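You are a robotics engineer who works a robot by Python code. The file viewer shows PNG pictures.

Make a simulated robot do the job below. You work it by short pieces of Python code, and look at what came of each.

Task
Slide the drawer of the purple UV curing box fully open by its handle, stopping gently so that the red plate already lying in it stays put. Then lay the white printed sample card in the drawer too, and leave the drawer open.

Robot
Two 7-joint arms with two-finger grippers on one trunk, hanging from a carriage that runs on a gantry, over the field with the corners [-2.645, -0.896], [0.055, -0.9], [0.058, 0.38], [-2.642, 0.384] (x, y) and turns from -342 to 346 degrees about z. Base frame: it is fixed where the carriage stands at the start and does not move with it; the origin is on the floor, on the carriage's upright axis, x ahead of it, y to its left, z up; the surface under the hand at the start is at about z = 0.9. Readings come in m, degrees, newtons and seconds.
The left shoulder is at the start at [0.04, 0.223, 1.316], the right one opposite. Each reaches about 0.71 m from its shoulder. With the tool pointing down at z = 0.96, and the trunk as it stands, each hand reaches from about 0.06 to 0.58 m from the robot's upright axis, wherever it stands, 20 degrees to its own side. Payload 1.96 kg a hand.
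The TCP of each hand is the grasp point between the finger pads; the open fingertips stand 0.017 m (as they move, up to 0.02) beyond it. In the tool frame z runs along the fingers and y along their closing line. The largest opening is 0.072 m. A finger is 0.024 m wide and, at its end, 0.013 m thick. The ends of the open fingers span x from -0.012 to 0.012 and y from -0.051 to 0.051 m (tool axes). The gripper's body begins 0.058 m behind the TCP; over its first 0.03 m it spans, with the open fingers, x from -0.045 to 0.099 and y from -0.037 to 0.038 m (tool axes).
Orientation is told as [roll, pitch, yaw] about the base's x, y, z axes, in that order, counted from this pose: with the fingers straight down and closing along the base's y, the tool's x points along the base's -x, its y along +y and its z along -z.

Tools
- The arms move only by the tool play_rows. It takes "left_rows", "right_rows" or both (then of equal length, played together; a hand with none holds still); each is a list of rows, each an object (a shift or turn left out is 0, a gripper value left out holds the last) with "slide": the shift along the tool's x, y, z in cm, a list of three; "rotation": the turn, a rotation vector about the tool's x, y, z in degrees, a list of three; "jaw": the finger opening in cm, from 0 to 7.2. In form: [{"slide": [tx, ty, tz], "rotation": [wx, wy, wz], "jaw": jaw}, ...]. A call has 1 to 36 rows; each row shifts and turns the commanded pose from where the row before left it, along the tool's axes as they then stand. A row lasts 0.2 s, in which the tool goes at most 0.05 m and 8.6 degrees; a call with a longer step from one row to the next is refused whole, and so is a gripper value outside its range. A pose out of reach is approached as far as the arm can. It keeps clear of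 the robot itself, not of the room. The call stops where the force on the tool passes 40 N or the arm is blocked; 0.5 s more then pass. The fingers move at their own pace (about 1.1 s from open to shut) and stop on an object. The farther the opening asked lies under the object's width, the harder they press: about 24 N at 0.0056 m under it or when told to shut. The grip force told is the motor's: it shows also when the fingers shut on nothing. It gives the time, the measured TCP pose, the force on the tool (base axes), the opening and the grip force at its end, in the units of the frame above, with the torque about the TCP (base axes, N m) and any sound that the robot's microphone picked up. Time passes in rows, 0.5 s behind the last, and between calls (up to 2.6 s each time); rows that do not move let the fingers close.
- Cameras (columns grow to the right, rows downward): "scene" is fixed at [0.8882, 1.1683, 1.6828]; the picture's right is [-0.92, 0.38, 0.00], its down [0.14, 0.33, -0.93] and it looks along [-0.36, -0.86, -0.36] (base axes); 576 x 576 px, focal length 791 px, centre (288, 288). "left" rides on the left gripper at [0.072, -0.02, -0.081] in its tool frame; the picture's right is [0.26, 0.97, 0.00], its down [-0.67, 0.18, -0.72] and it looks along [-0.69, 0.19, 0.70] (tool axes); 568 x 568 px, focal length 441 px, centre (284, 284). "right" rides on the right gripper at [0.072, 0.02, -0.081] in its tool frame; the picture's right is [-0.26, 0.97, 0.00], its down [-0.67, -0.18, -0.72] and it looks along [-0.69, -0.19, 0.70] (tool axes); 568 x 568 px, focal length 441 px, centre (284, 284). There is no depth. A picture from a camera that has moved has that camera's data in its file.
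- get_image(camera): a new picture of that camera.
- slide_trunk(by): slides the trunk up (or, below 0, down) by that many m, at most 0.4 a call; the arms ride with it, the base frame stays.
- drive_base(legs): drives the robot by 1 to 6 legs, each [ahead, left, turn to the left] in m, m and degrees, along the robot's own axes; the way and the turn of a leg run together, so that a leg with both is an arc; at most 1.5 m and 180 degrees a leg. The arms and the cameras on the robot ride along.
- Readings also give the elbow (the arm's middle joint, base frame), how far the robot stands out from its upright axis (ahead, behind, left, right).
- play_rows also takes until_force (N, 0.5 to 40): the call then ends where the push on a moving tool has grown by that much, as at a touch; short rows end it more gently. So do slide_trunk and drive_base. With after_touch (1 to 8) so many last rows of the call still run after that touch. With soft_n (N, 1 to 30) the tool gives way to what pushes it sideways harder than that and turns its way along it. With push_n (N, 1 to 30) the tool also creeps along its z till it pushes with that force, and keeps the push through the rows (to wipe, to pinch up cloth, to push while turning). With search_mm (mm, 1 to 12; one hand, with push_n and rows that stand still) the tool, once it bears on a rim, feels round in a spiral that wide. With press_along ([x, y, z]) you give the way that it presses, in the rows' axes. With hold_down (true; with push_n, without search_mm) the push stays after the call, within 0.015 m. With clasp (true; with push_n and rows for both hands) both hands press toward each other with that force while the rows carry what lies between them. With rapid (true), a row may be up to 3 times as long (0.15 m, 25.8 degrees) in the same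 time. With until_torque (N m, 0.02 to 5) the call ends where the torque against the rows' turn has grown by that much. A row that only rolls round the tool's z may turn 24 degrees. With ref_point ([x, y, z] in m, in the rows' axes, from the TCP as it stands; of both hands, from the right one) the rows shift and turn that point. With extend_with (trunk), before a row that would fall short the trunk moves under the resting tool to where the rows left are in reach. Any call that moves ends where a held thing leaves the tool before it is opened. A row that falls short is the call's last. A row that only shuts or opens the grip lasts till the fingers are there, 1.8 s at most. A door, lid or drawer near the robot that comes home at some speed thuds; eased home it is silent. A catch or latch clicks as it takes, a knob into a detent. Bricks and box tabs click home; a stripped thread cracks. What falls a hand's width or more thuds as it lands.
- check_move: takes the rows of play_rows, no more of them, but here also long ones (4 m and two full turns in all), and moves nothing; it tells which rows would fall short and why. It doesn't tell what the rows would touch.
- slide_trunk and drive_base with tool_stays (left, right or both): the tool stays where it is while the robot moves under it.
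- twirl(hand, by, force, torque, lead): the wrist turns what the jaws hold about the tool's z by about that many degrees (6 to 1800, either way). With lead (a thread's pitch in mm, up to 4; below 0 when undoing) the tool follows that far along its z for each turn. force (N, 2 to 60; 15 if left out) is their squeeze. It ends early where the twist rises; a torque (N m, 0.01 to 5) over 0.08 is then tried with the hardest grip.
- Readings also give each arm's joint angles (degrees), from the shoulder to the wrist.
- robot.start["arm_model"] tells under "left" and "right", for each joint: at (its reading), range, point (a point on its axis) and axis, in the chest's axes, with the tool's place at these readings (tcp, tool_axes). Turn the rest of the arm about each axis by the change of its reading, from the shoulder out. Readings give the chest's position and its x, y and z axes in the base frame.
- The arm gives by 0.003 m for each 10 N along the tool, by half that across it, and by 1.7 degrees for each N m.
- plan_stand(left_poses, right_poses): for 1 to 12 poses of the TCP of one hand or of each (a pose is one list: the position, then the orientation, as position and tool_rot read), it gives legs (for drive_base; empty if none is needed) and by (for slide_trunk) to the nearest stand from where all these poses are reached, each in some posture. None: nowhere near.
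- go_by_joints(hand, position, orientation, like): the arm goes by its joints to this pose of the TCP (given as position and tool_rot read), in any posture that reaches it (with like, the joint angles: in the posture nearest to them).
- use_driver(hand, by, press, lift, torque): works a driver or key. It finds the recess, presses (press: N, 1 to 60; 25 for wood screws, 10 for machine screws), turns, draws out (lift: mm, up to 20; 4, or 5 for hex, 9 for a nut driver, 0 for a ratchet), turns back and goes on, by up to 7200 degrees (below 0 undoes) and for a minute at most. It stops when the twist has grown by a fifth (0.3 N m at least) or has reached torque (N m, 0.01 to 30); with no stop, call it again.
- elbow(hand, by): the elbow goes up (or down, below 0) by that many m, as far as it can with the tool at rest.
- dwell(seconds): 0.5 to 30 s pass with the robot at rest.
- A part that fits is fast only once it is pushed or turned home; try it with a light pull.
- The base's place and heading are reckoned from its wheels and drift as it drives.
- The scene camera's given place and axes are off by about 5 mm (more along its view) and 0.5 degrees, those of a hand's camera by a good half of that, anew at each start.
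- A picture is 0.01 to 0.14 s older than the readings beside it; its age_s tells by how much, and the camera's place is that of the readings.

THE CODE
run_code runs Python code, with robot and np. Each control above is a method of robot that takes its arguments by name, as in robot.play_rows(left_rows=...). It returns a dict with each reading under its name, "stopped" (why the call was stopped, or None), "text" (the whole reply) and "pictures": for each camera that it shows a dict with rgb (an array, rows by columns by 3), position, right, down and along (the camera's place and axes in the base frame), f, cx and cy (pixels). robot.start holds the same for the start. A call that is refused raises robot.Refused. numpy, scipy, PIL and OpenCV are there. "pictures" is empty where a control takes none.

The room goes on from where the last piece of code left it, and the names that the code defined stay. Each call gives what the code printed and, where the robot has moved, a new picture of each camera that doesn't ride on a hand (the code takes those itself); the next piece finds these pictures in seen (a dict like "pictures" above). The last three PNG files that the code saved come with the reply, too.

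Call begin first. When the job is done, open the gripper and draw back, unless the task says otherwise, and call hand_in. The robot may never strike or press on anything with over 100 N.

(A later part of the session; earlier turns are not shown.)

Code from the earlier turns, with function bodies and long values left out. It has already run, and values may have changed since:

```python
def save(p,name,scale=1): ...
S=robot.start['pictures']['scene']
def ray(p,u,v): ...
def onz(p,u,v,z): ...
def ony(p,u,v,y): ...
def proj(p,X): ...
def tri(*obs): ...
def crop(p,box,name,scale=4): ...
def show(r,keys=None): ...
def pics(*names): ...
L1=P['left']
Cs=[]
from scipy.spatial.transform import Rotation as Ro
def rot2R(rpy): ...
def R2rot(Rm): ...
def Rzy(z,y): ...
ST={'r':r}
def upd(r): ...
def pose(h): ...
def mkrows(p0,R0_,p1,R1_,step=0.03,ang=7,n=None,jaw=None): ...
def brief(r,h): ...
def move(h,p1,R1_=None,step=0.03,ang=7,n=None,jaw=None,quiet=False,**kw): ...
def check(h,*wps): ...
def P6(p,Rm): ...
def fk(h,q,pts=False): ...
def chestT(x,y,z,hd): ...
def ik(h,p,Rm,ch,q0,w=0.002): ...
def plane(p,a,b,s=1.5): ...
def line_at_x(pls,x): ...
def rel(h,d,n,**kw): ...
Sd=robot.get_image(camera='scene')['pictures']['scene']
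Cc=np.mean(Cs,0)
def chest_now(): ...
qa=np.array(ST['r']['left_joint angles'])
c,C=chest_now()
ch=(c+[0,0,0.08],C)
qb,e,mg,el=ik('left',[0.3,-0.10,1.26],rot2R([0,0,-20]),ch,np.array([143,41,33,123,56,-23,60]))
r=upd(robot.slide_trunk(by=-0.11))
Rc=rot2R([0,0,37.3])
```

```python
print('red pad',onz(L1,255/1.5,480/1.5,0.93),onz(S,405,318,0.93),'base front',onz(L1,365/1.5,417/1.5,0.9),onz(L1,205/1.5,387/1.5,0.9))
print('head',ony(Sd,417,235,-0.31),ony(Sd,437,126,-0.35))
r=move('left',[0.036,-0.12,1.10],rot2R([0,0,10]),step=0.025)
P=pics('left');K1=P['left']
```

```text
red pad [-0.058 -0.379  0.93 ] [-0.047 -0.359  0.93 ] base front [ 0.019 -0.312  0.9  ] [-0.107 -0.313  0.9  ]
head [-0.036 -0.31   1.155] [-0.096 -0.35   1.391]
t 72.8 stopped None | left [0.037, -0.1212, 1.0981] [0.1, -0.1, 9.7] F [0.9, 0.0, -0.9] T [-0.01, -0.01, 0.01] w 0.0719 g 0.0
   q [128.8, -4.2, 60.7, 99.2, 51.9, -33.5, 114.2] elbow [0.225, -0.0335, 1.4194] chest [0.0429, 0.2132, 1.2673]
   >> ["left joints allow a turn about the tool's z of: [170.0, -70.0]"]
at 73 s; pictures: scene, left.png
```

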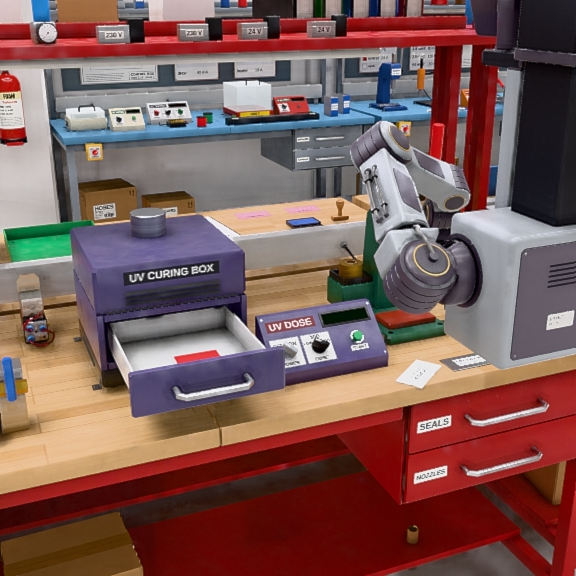

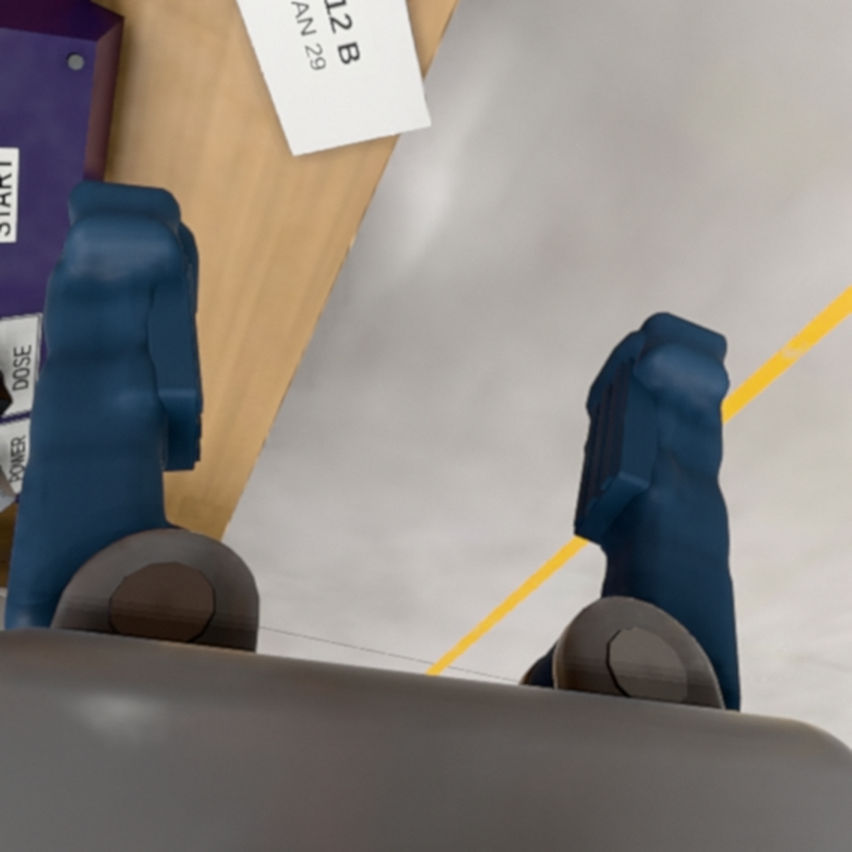

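```python
np.set_printoptions(precision=4)
print(onz(K1,295/1.5,156/1.5,.9),onz(K1,431/1.5,125/1.5,.9))
r=move('left',[0.030,-0.164,0.985],Rc,step=0.015,ang=4,until_force=5)
P=pics('left');K2=P['left']
```

```text
[ 0.103  -0.1514  0.9   ] [ 0.0668 -0.1043  0.9   ]
t 78.2 stopped None | left [0.0288, -0.1647, 0.9855] [-0.3, 0.3, 37.6] F [0.2, 0.4, 1.1] T [-0.02, -0.02, -0.02] w 0.0719 g 0.1
   q [107.9, -11.6, 51.8, 80.5, 50.8, -23.3, 131.7] elbow [0.1926, -0.0672, 1.329] chest [0.0429, 0.2132, 1.2673]
   >> ["left joints allow a turn about the tool's z of: [320.0, -60.0]"]
at 78 s; pictures: scene, left.png
```

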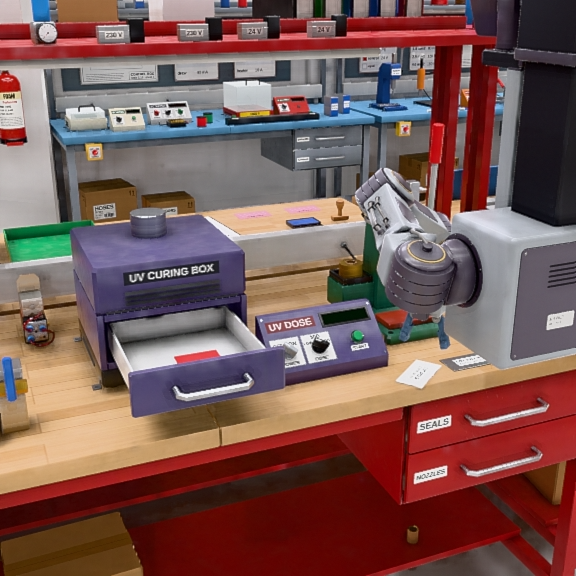

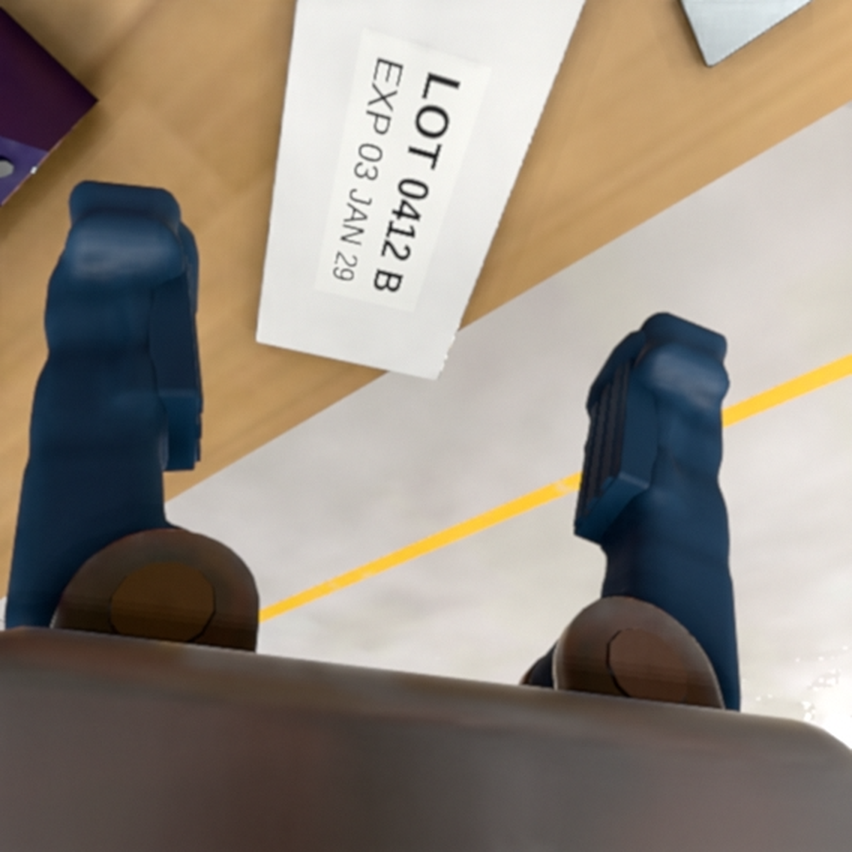

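```python
print(tri((K1,295/1.5,156/1.5),(K2,257/1.5,342/1.5)),tri((K1,431/1.5,125/1.5),(K2,436/1.5,379/1.5)))
for z in(.9,.902):
    a1=onz(K2,257/1.5,342/1.5,z);a2=onz(K2,297/1.5,0,z);b1=onz(K2,436/1.5,379/1.5,z);b2=onz(K2,585/1.5,0,z)
    da=(a1-a2)/np.linalg.norm(a1-a2);db=(b1-b2)/np.linalg.norm(b1-b2);d=(da+db)/2
    print(a1,b1,np.linalg.norm(a1-b1),np.degrees(np.arctan2(da[1],da[0])),np.degrees(np.arctan2(db[1],db[0])),'centre',(a1+b1)/2-d*0.06)
crop(K2,(30,100,230,340),'c1.png',4);crop(K2,(360,190,510,380),'c2.png',5);crop(K2,(400,0,568,70),'c3.png',6)
```

```text
(array([ 0.1036, -0.1518,  0.9005]), [0.0008, 0.0008]) (array([ 0.0682, -0.1044,  0.8992]), [0.001, 0.001])
[ 0.1048 -0.1518  0.9   ] [ 0.0688 -0.1051  0.9   ] 0.059003066829469666 37.381936438001304 36.767974290963195 centre [ 0.039  -0.1646  0.9   ]
[ 0.1034 -0.1527  0.902 ] [ 0.0678 -0.1065  0.902 ] 0.058294746699464044 37.38193643800131 36.76797429096319 centre [ 0.0377 -0.1658  0.902 ]
at 78 s; pictures: c1.png, c2.png, c3.png
```

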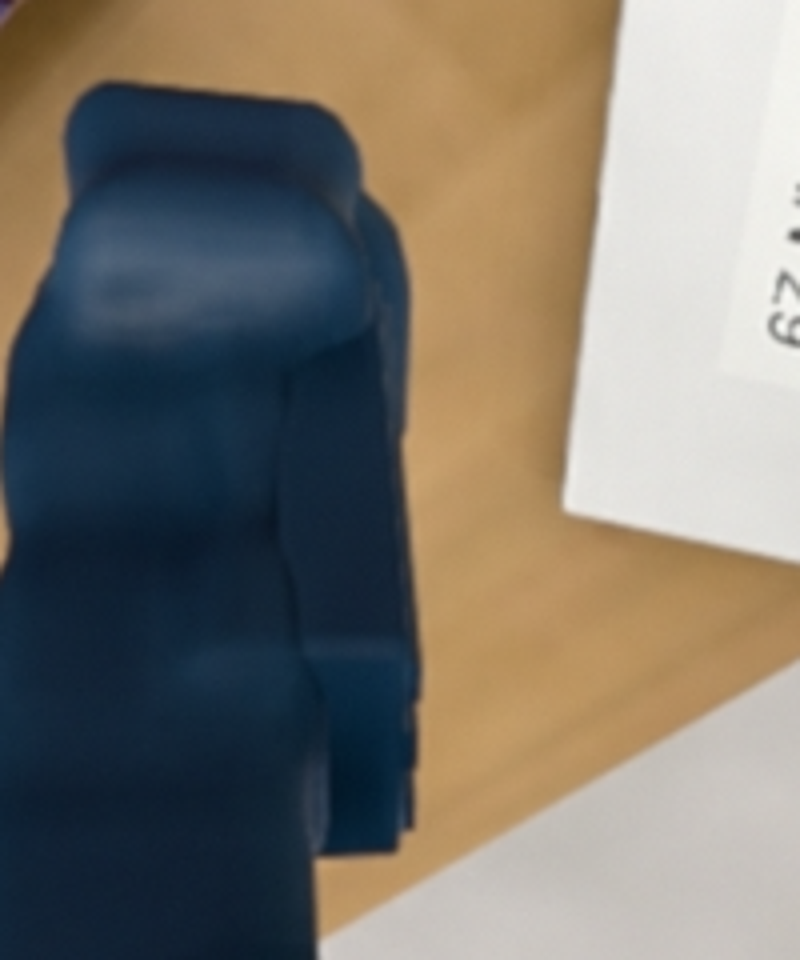

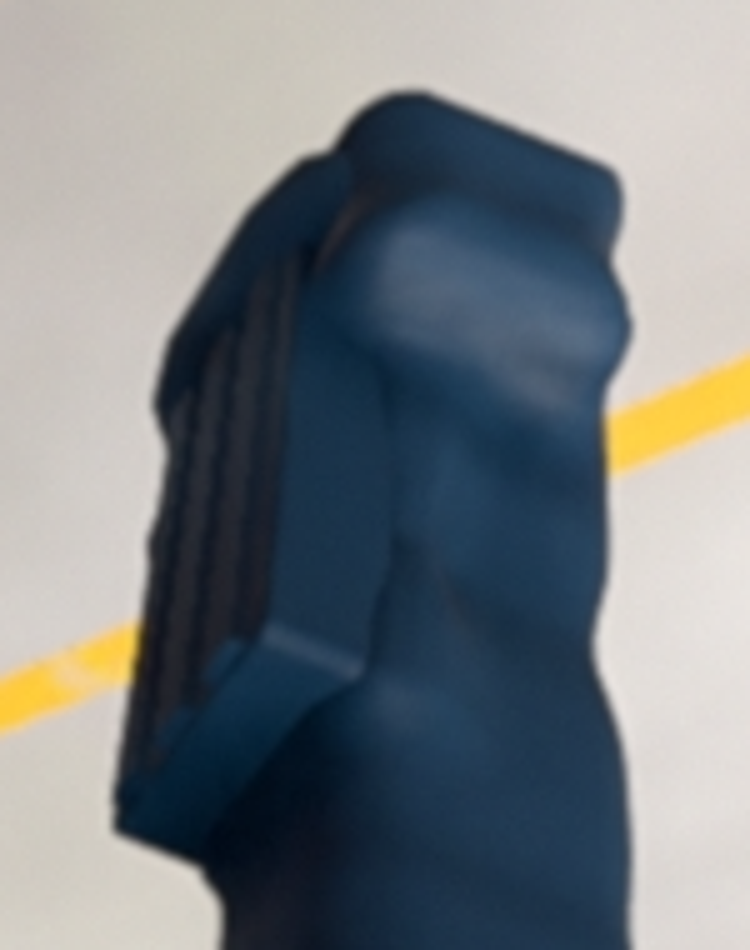

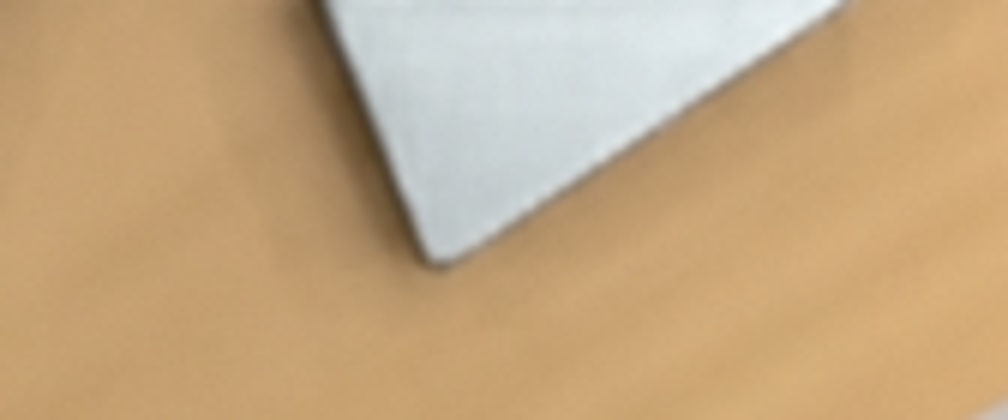

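```python
Rc=rot2R([0,0,37.1])
r=move('left',[0.039,-0.1646,0.928],Rc,step=0.008,ang=4,until_force=4)
P=pics('left');K3=P['left']
```

```text
t 81.1 stopped None | left [0.0378, -0.1638, 0.9282] [0.3, 0.0, 37.2] F [-1.0, 0.9, -0.3] T [0.0, -0.03, 0.03] w 0.0719 g 0.1
   q [99.2, -12.6, 46.4, 75.6, 46.8, -19.4, 129.0] elbow [0.1923, -0.0753, 1.2882] chest [0.0429, 0.2132, 1.2673]
   >> ["left joints allow a turn about the tool's z of: [320.0, -70.0]"]
at 81 s; pictures: scene, left.png
```

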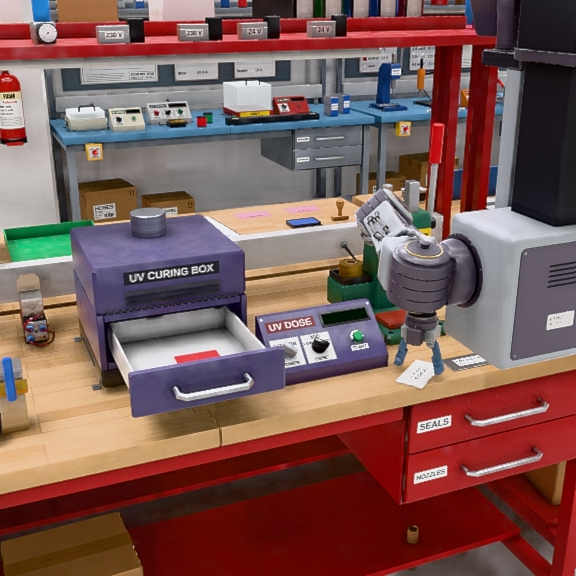

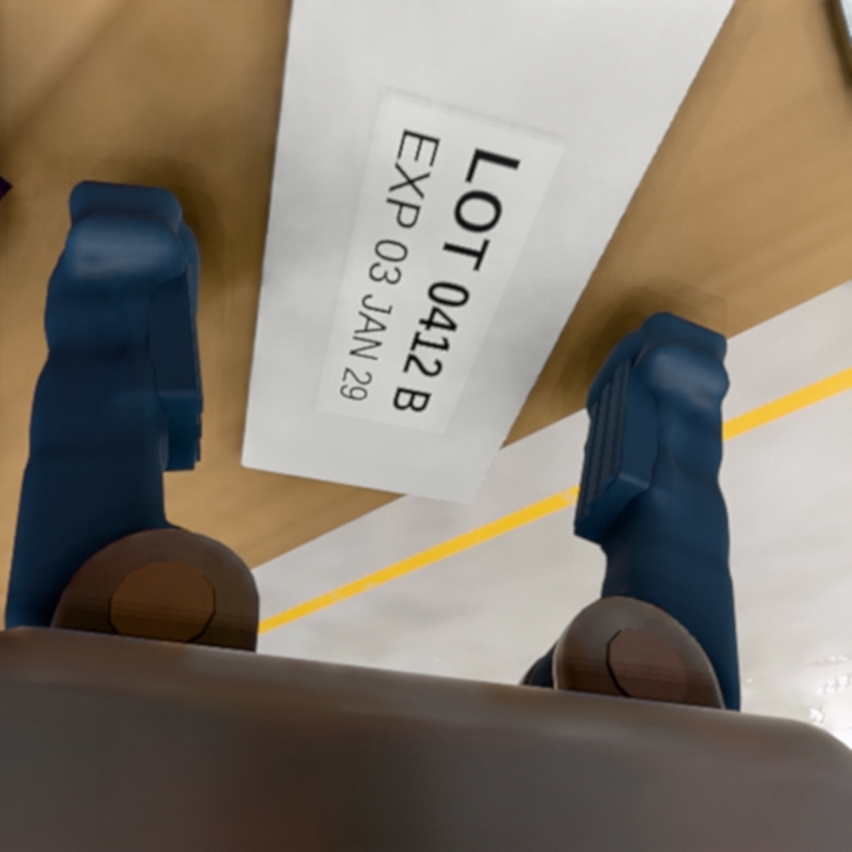

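```python
r=rel('left',[0.0006,-0.0008,-0.016],16,until_force=3)
r=upd(robot.dwell(seconds=0.5));brief(r,'left')
P=pics('left');K4=P['left']
```

```text
t 84.4 stopped stopped in row 14 (left hand): the force on the tool changed by as much as was asked; the commanded pose now lies on the row's line, as far along as the tool got | left [0.0373, -0.1641, 0.9181] [0.2, 0.0, 37.2] F [0.2, 1.4, 1.0] T [0.0, 0.02, 0.01] w 0.0719 g 0.1
   q [97.4, -13.2, 45.4, 73.9, 46.2, -18.8, 128.6] elbow [0.1886, -0.0749, 1.2835] chest [0.0429, 0.2132, 1.2672]
   >> ["left joints allow a turn about the tool's z of: [320.0, -70.0]", "stopped in row 14 (left hand): the force on the tool changed by as much as was asked; the commanded pose now lies on the row's line, as far along as the tool got"]
t 84.9 stopped None | left [0.0373, -0.1641, 0.9182] [0.3, 0.0, 37.2] F [0.0, -0.6, -0.3] T [0.02, 0.0, 0.01] w 0.0719 g 0.1
   q [97.4, -13.2, 45.4, 73.9, 46.2, -18.8, 128.6] elbow [0.1878, -0.0746, 1.2797] chest [0.0429, 0.2132, 1.2673]
    left_mean force: [-0.2, 0.08, 0.46]
at 85 s; pictures: scene, left.png
```

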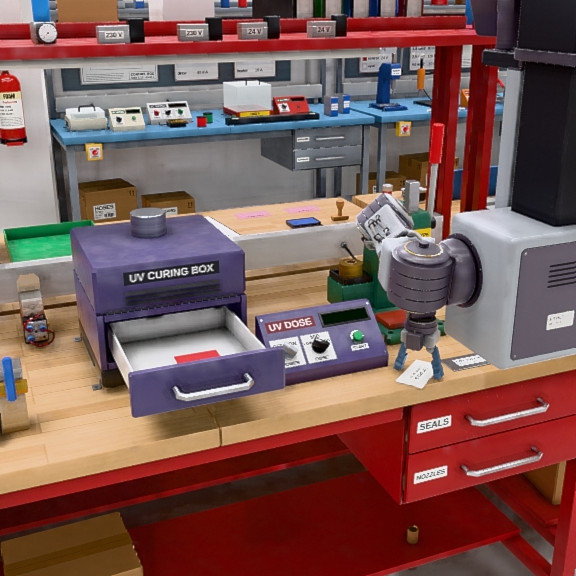

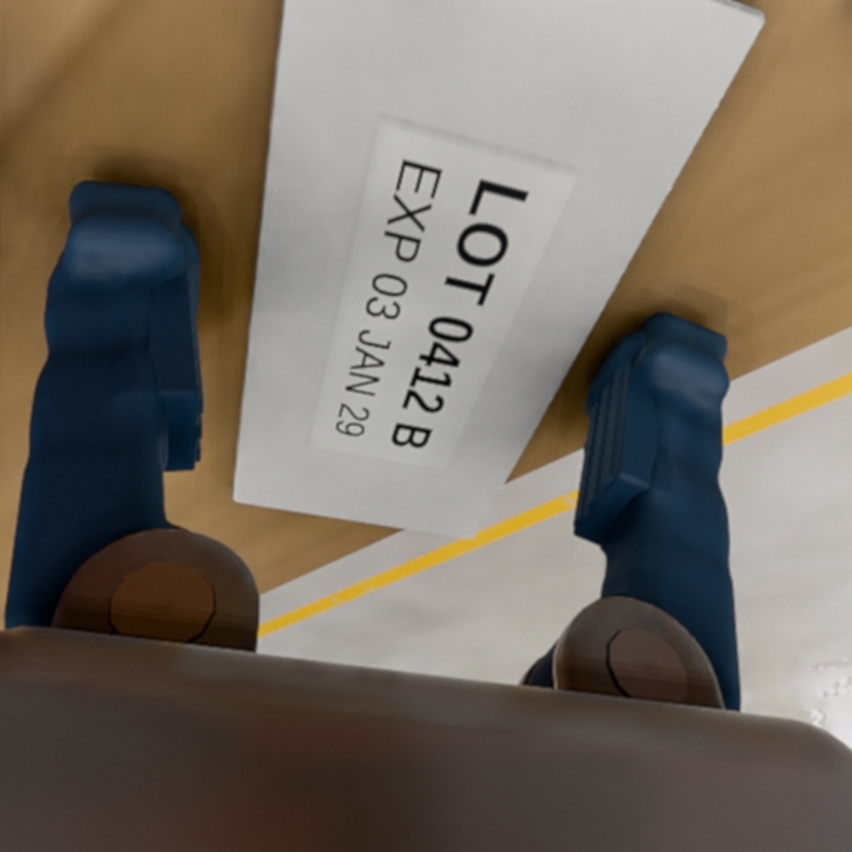

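```python
r=upd(robot.play_rows(left_rows=[{'slide':[0,0.15,0]},{'jaw':6.5},{},{}]));brief(r,'left')
r=upd(robot.play_rows(left_rows=[{'jaw':6.1},{},{},{}]));brief(r,'left')
P=pics('left');save(P['left'],'a.png',1.5)
r=upd(robot.play_rows(left_rows=[{'jaw':5.7},{},{},{}]));brief(r,'left')
P=pics('left');K5=P['left']
```

```text
t 85.9 stopped None | left [0.0396, -0.1639, 0.9186] [0.1, 0.0, 37.2] F [0.3, -0.8, 1.8] T [-0.06, -0.04, -0.04] w 0.0652 g 0.3
   q [97.6, -13.2, 45.6, 74.3, 46.3, -18.6, 128.8] elbow [0.1896, -0.0737, 1.2811] chest [0.0429, 0.2129, 1.2673]
   >> ["left joints allow a turn about the tool's z of: [320.0, -70.0]"]
    left_mean force: [0.36, -0.79, 1.72]
t 87.1 stopped None | left [0.0397, -0.164, 0.919] [0.0, 0.0, 37.2] F [0.2, 0.6, 3.9] T [-0.03, -0.05, -0.02] w 0.0611 g 0.5
   q [97.6, -13.3, 45.5, 74.2, 46.4, -18.6, 128.8] elbow [0.1867, -0.0765, 1.2814] chest [0.043, 0.2131, 1.2673]
   >> ["left joints allow a turn about the tool's z of: [320.0, -70.0]"]
    left_mean force: [0.81, -0.57, 3.9]
t 88.3 stopped None | left [0.0389, -0.1639, 0.9184] [0.0, 0.0, 37.2] F [0.0, 0.6, 6.5] T [0.03, 0.0, 0.03] w 0.0572 g 0.0
   q [97.8, -13.2, 45.6, 74.5, 46.4, -18.5, 128.9] elbow [0.1885, -0.0731, 1.2828] chest [0.043, 0.2129, 1.2672]
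   >> ["left joints allow a turn about the tool's z of: [320.0, -70.0]"]
    left_mean force: [0.61, 0.19, 6.79]
at 88 s; pictures: scene, a.png, left.png
```

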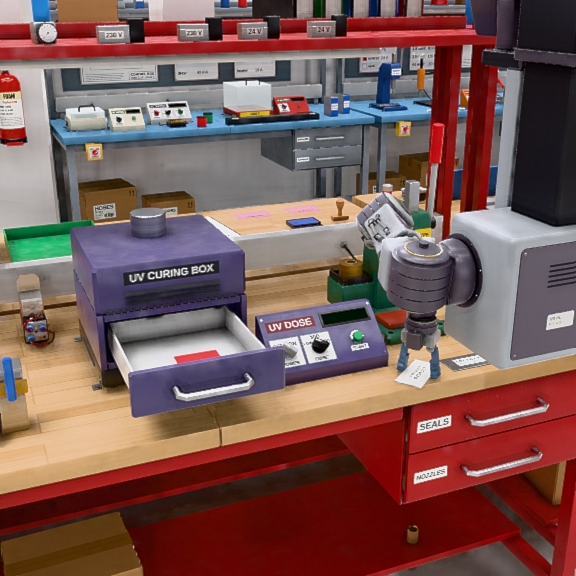

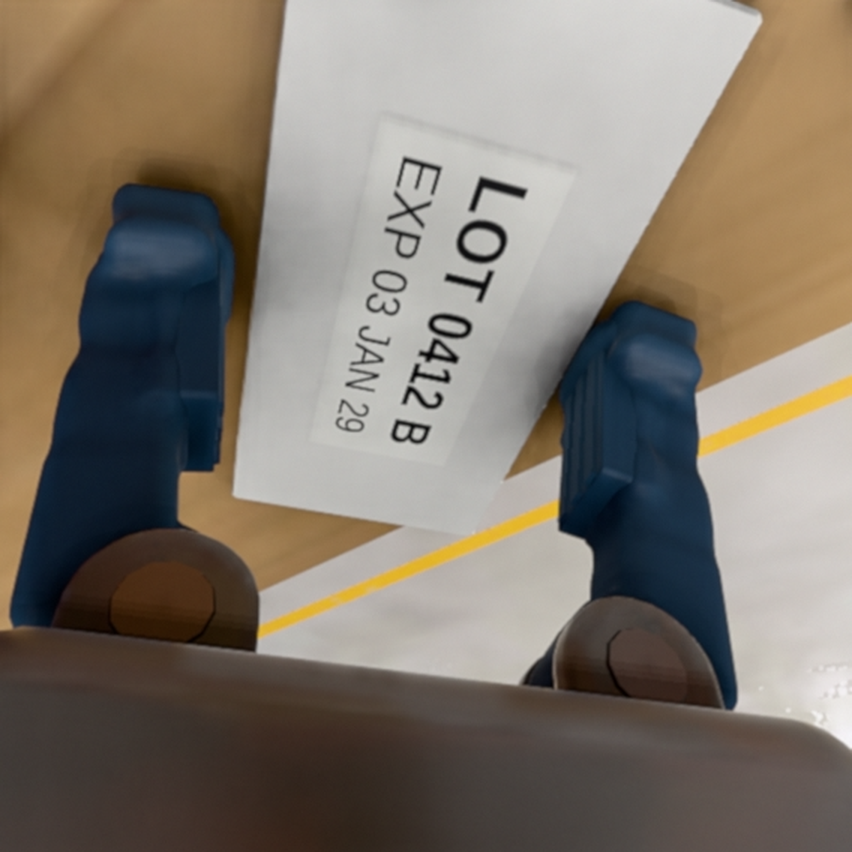

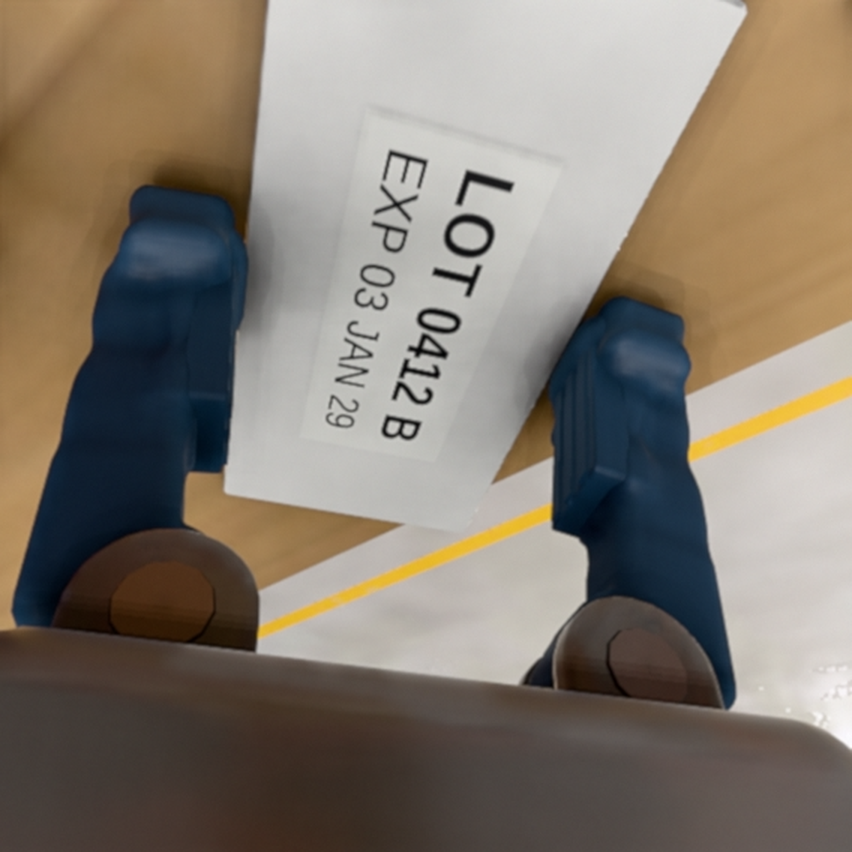

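```python
r=upd(robot.play_rows(left_rows=[{'jaw':5.35},{},{},{}]));brief(r,'left')
P=pics('left');K6=P['left']
```

```text
t 89.7 stopped None | left [0.0377, -0.1638, 0.9205] [0.1, 0.1, 37.2] F [-0.8, 0.3, 10.7] T [-0.01, 0.01, 0.0] w 0.0524 g 2.4
   q [98.1, -13.1, 45.8, 74.8, 46.5, -18.6, 128.9] elbow [0.1885, -0.0745, 1.2844] chest [0.0429, 0.2128, 1.2673]
   >> ["left joints allow a turn about the tool's z of: [320.0, -70.0]"]
    left_mean force: [0.28, 0.18, 9.74]
at 90 s; pictures: scene, left.png
```

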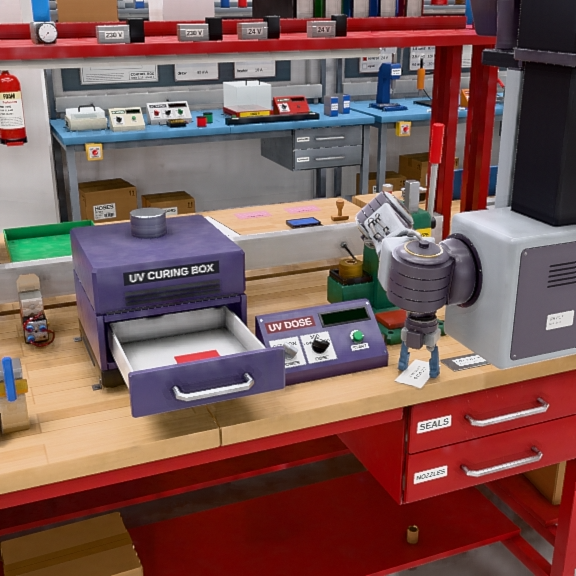

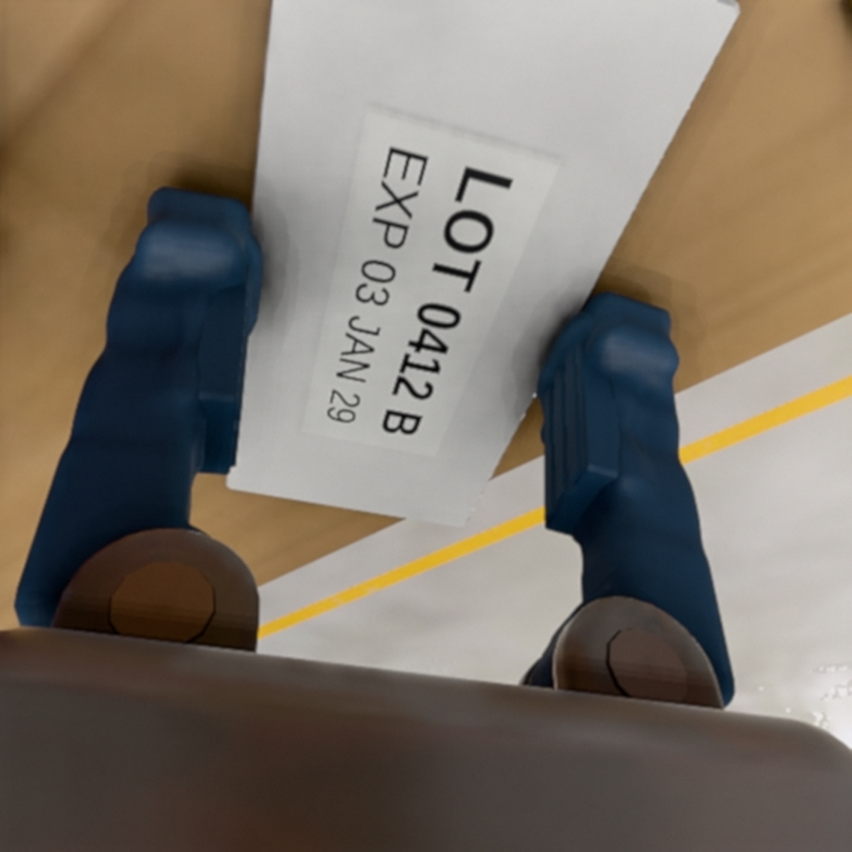

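```python
r=upd(robot.play_rows(left_rows=[{'jaw':5.0},{},{},{}]));brief(r,'left')
P=pics('left');K7=P['left']
```

```text
t 90.9 stopped None | left [0.0372, -0.1656, 0.9215] [0.1, -0.1, 37.2] F [0.5, 0.5, 12.2] T [-0.01, 0.02, -0.04] w 0.0491 g 4.0
   q [98.1, -13.1, 45.8, 74.5, 46.6, -19.0, 128.8] elbow [0.1885, -0.0745, 1.2844] chest [0.0429, 0.2128, 1.2673]
   >> ["left joints allow a turn about the tool's z of: [320.0, -70.0]"]
    left_mean force: [0.34, 0.31, 12.19]
at 91 s; pictures: scene, left.png
```

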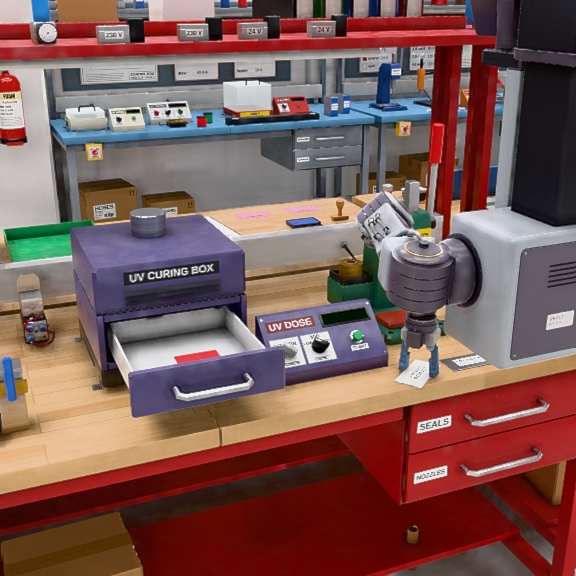

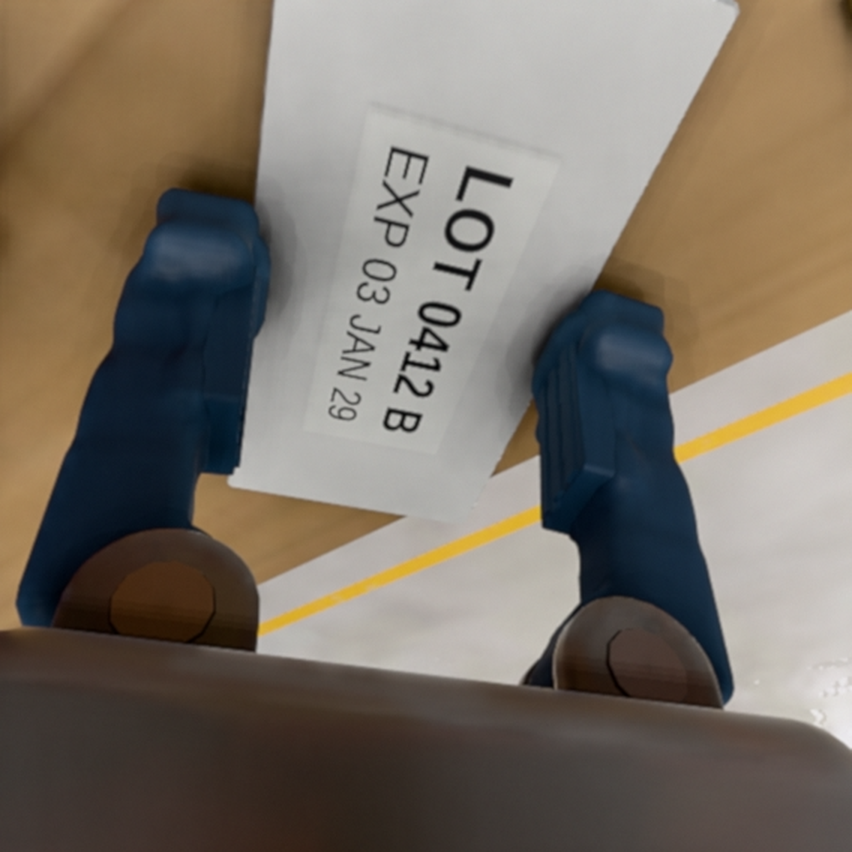

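```python
print('edge',onz(K2,850/1.5,103/1.5,.9),onz(K2,170/1.5,500/1.5,.9),onz(K3,850/1.5,282/1.5,.9),onz(K3,260/1.5,566/1.5,.9))
def cardpose(p,a1,a2,b1,b2,z=0.901):
    a1,a2,b1,b2=[onz(p,u/1.5,v/1.5,z) for u,v in(a1,a2,b1,b2)]
    da=(a1-a2)/np.linalg.norm(a1-a2);db=(b1-b2)/np.linalg.norm(b1-b2);d=(da+db)/2
    print('width',np.linalg.norm(a1-b1),'angle',np.degrees(np.arctan2(d[1],d[0])),'centre',(a1+b1)/2-d*0.06)
cardpose(K7,(229,486),(274,0),(466,520),(738,10))
p,Rm=pose('left')
rows=[{},{},{},{},{}]+mkrows(p,Rm,p+[0,0.004,0],Ro.from_euler('z',16,degrees=True).as_matrix()@Rm,n=8)
r=upd(robot.play_rows(left_rows=rows,push_n=5));brief(r,'left')
P=pics('left');K8=P['left']
```

```text
edge [-0.0623 -0.1155  0.9   ] [ 0.1931 -0.118   0.9   ] [-0.0291 -0.1131  0.9   ] [ 0.139  -0.1144  0.9   ]
width 0.060925392071200006 angle 37.0920287969618 centre [ 0.0414 -0.1652  0.901 ]
t 94.0 stopped None | left [0.0374, -0.16, 0.9221] [0.0, -0.1, 53.0] F [0.2, -1.9, 5.9] T [-0.01, 0.02, -0.1] w 0.0486 g 0.9
   q [96.4, -11.4, 49.8, 75.0, 50.8, -16.1, 142.4] elbow [0.1933, -0.0747, 1.2772] chest [0.0429, 0.2128, 1.2673]
   >> ["left joints allow a turn about the tool's z of: [330.0, -50.0]"]
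at 94 s; pictures: scene, left.png
```

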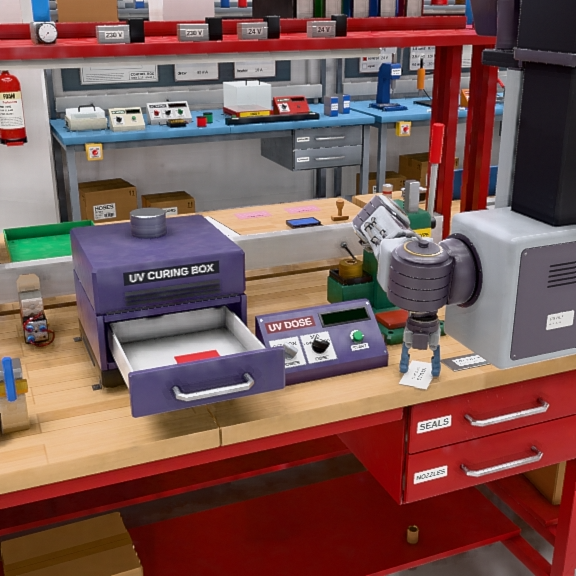

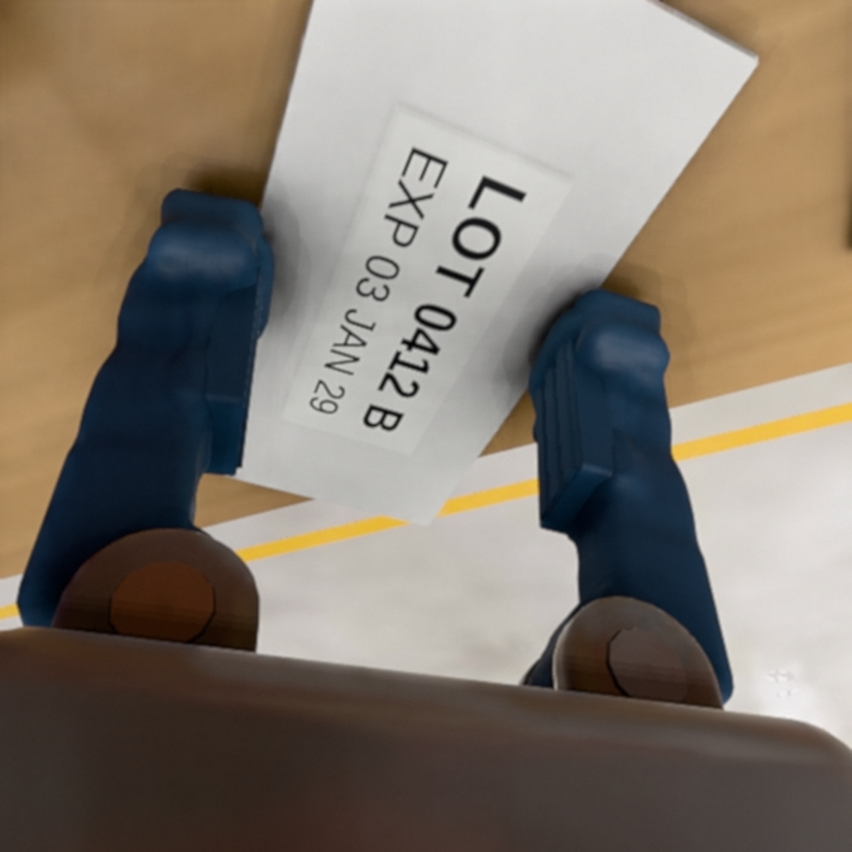

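```python
r=rel('left',[0,0,0.006],3)
r=upd(robot.play_rows(left_rows=[{'jaw':7.0},{}]));brief(r,'left')
P=pics('left');K9=P['left']
```

```text
t 95.1 stopped stopped in row 3 (left hand): the held thing left the tool; the commanded pose is now the measured one | left [0.0379, -0.1582, 0.9247] [0.0, -0.3, 53.1] F [0.0, -1.1, -0.1] T [-0.03, -0.01, 0.01] w 0.0533 g 0.3
   q [96.6, -11.4, 50.1, 75.2, 51.1, -16.3, 142.7] elbow [0.1935, -0.0771, 1.2781] chest [0.0429, 0.2132, 1.2672]
   >> ["left joints allow a turn about the tool's z of: [330.0, -50.0]", 'stopped in row 3 (left hand): the held thing left the tool; the commanded pose is now the measured one']
t 95.8 stopped None | left [0.0379, -0.1582, 0.9247] [0.0, -0.3, 53.1] F [-0.1, -0.1, -0.2] T [-0.02, 0.03, -0.01] w 0.0695 g 0.1
   q [96.6, -11.4, 50.1, 75.2, 51.1, -16.3, 142.7] elbow [0.1935, -0.0771, 1.2781] chest [0.0429, 0.2132, 1.2673]
   >> ["left joints allow a turn about the tool's z of: [330.0, -50.0]"]
    left_mean force: [0.27, 0.13, -0.02]
at 96 s; pictures: scene, left.png
```

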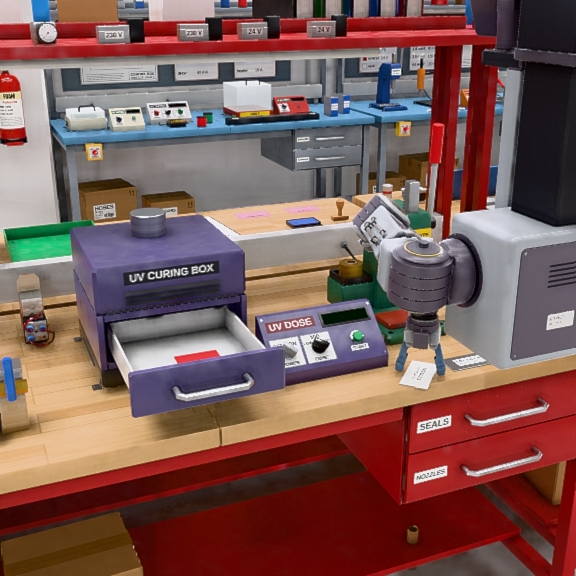

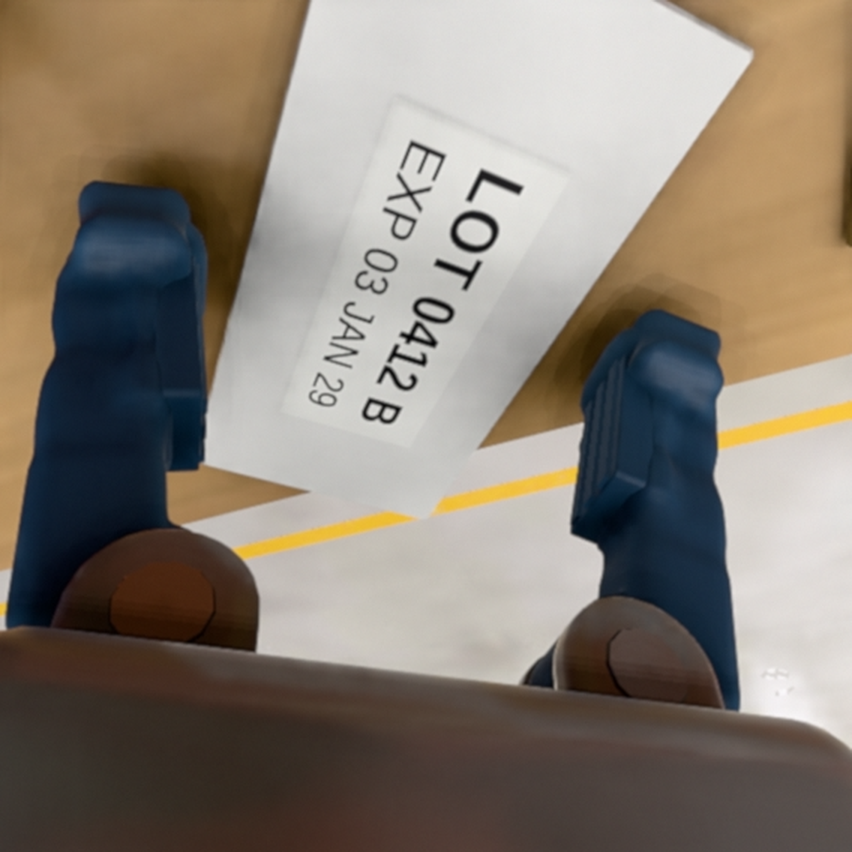

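```python
cardpose(K9,(203,463),(309,0),(427,516),(752,57))
Rk=rot2R([0,0,46])
r=move('left',[0.039,-0.160,0.9235],Rk,n=4)
r=upd(robot.play_rows(left_rows=[{'jaw':6.5},{}]))
r=rel('left',[0,0,-0.008],10,until_force=2.5)
r=upd(robot.play_rows(left_rows=[{'jaw':5.8},{},{}]));brief(r,'left')
P=pics('left');K10=P['left']
```

```text
width 0.05751220485442633 angle 46.199151450122216 centre [ 0.0403 -0.1604  0.901 ]
t 97.2 stopped None | left [0.0391, -0.1607, 0.9231] [-0.1, 0.1, 46.0] F [-0.3, 0.5, -0.6] T [-0.03, 0.03, -0.01] w 0.0695 g 0.0
   q [97.4, -11.6, 48.4, 75.8, 49.1, -16.6, 136.7] elbow [0.1951, -0.0747, 1.2815] chest [0.043, 0.2132, 1.2673]
   >> ["left joints allow a turn about the tool's z of: [330.0, -60.0]"]
t 100.4 stopped stopped in row 9 (left hand): the force on the tool changed by as much as was asked; the commanded pose now lies on the row's line, as far along as the tool got | left [0.0389, -0.1602, 0.918] [0.0, 0.1, 46.0] F [0.6, -0.1, 0.2] T [0.03, 0.0, -0.01] w 0.065 g 0.0
   q [96.7, -11.8, 48.1, 75.3, 48.8, -16.3, 136.5] elbow [0.1921, -0.0754, 1.2792] chest [0.0429, 0.2132, 1.2672]
   >> ["left joints allow a turn about the tool's z of: [330.0, -60.0]", "stopped in row 9 (left hand): the force on the tool changed by as much as was asked; the commanded pose now lies on the row's line, as far along as the tool got"]
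t 101.4 stopped None | left [0.0385, -0.1603, 0.9184] [0.0, 0.1, 46.0] F [0.1, -1.5, 2.1] T [0.04, 0.0, -0.04] w 0.0575 g 0.1
   q [96.7, -11.8, 48.1, 75.4, 48.8, -16.3, 136.5] elbow [0.195, -0.078, 1.2806] chest [0.0429, 0.2131, 1.2673]
   >> ["left joints allow a turn about the tool's z of: [330.0, -60.0]"]
    left_mean force: [0.45, -0.24, 1.57]
at 101 s; pictures: scene, left.png
```

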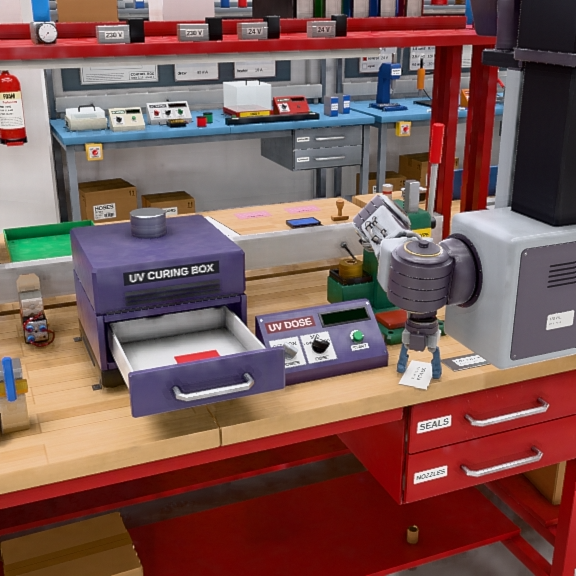

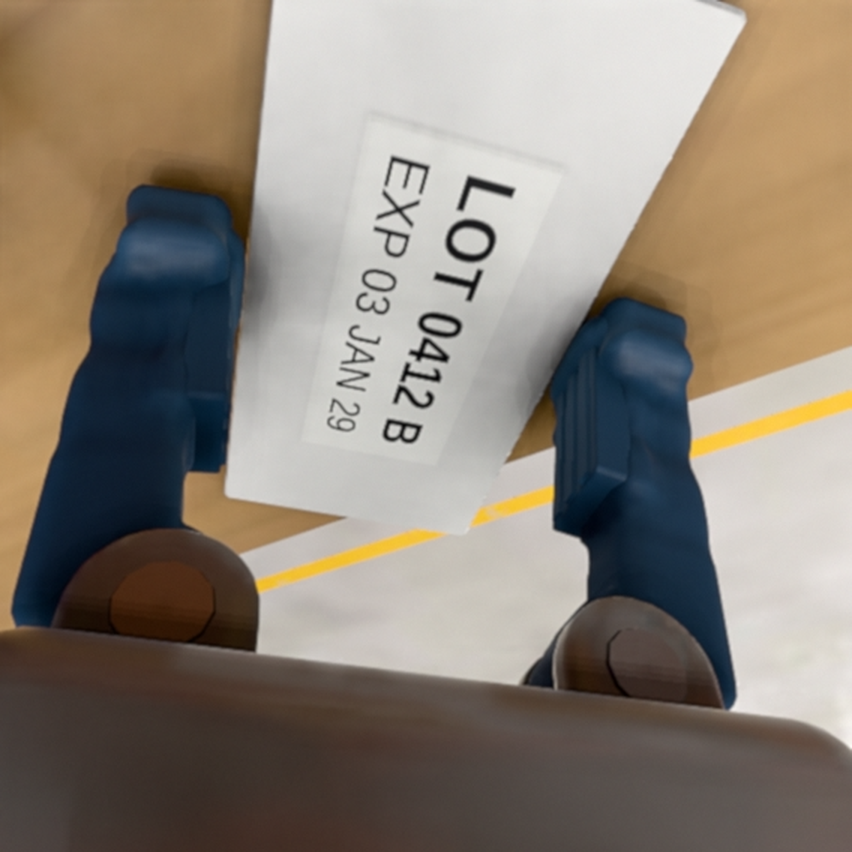

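```python
p,Rm=pose('left')
rows=mkrows(p,Rm,p+[-0.004,0.003,0],Ro.from_euler('z',24,degrees=True).as_matrix()@Rm,n=12)
r=upd(robot.play_rows(left_rows=rows,push_n=3));brief(r,'left')
P=pics('left');K11=P['left']
```

```text
t 104.3 stopped None | left [0.0356, -0.158, 0.9196] [-0.2, 0.1, 70.2] F [-0.3, -0.5, 3.4] T [-0.04, -0.07, -0.08] w 0.0579 g 1.0
   q [93.7, -10.5, 53.6, 73.5, 55.1, -13.2, 156.8] elbow [0.197, -0.0813, 1.2687] chest [0.0429, 0.2131, 1.2672]
   >> ["left joints allow a turn about the tool's z of: [350.0, -30.0]"]
at 104 s; pictures: scene, left.png
```

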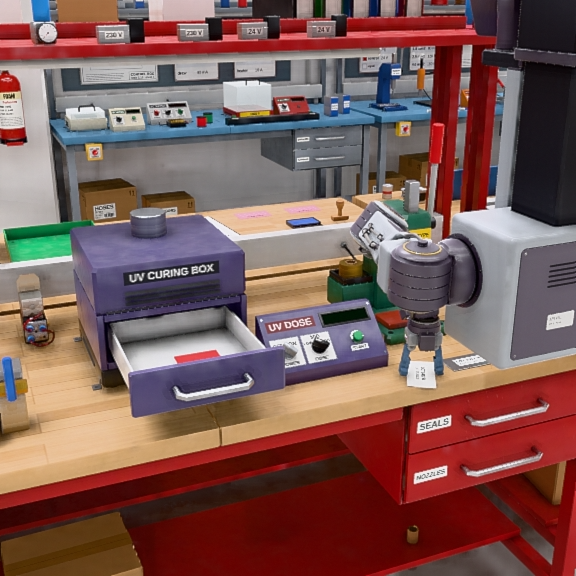

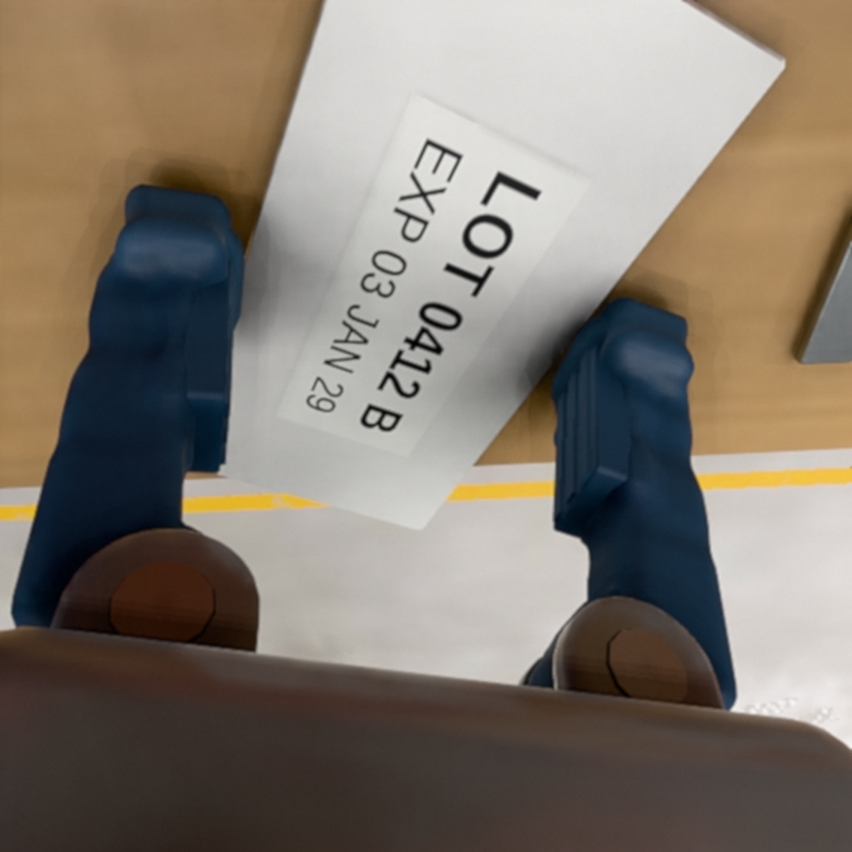

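```python
cardpose(K11,(200,465),(326,0),(422,529),(784,68))
p,Rm=pose('left')
R2=Ro.from_euler('z',25,degrees=True).as_matrix()@Rm
check('left',(p+[-0.004,0.005,0],R2))
rows=mkrows(p,Rm,p+[-0.004,0.005,0],R2,n=13)
r=upd(robot.play_rows(left_rows=rows,push_n=3));brief(r,'left')
P=pics('left');K12=P['left']
```

```text
width 0.057526075517918523 angle 61.207367779771815 centre [ 0.0383 -0.1564  0.901 ]
2 every row is in reach
t 107.5 stopped None | left [0.0309, -0.1528, 0.9215] [-0.1, 0.1, 95.0] F [-1.0, -0.3, 3.5] T [-0.02, 0.03, -0.05] w 0.0579 g 0.9
   q [85.7, -7.2, 67.4, 70.3, 67.8, -3.1, 173.7] elbow [0.2087, -0.0791, 1.2392] chest [0.0428, 0.2131, 1.2673]
   >> ["left joints allow a turn about the tool's z of: [360.0, -10.0]"]
at 108 s; pictures: scene, left.png
```

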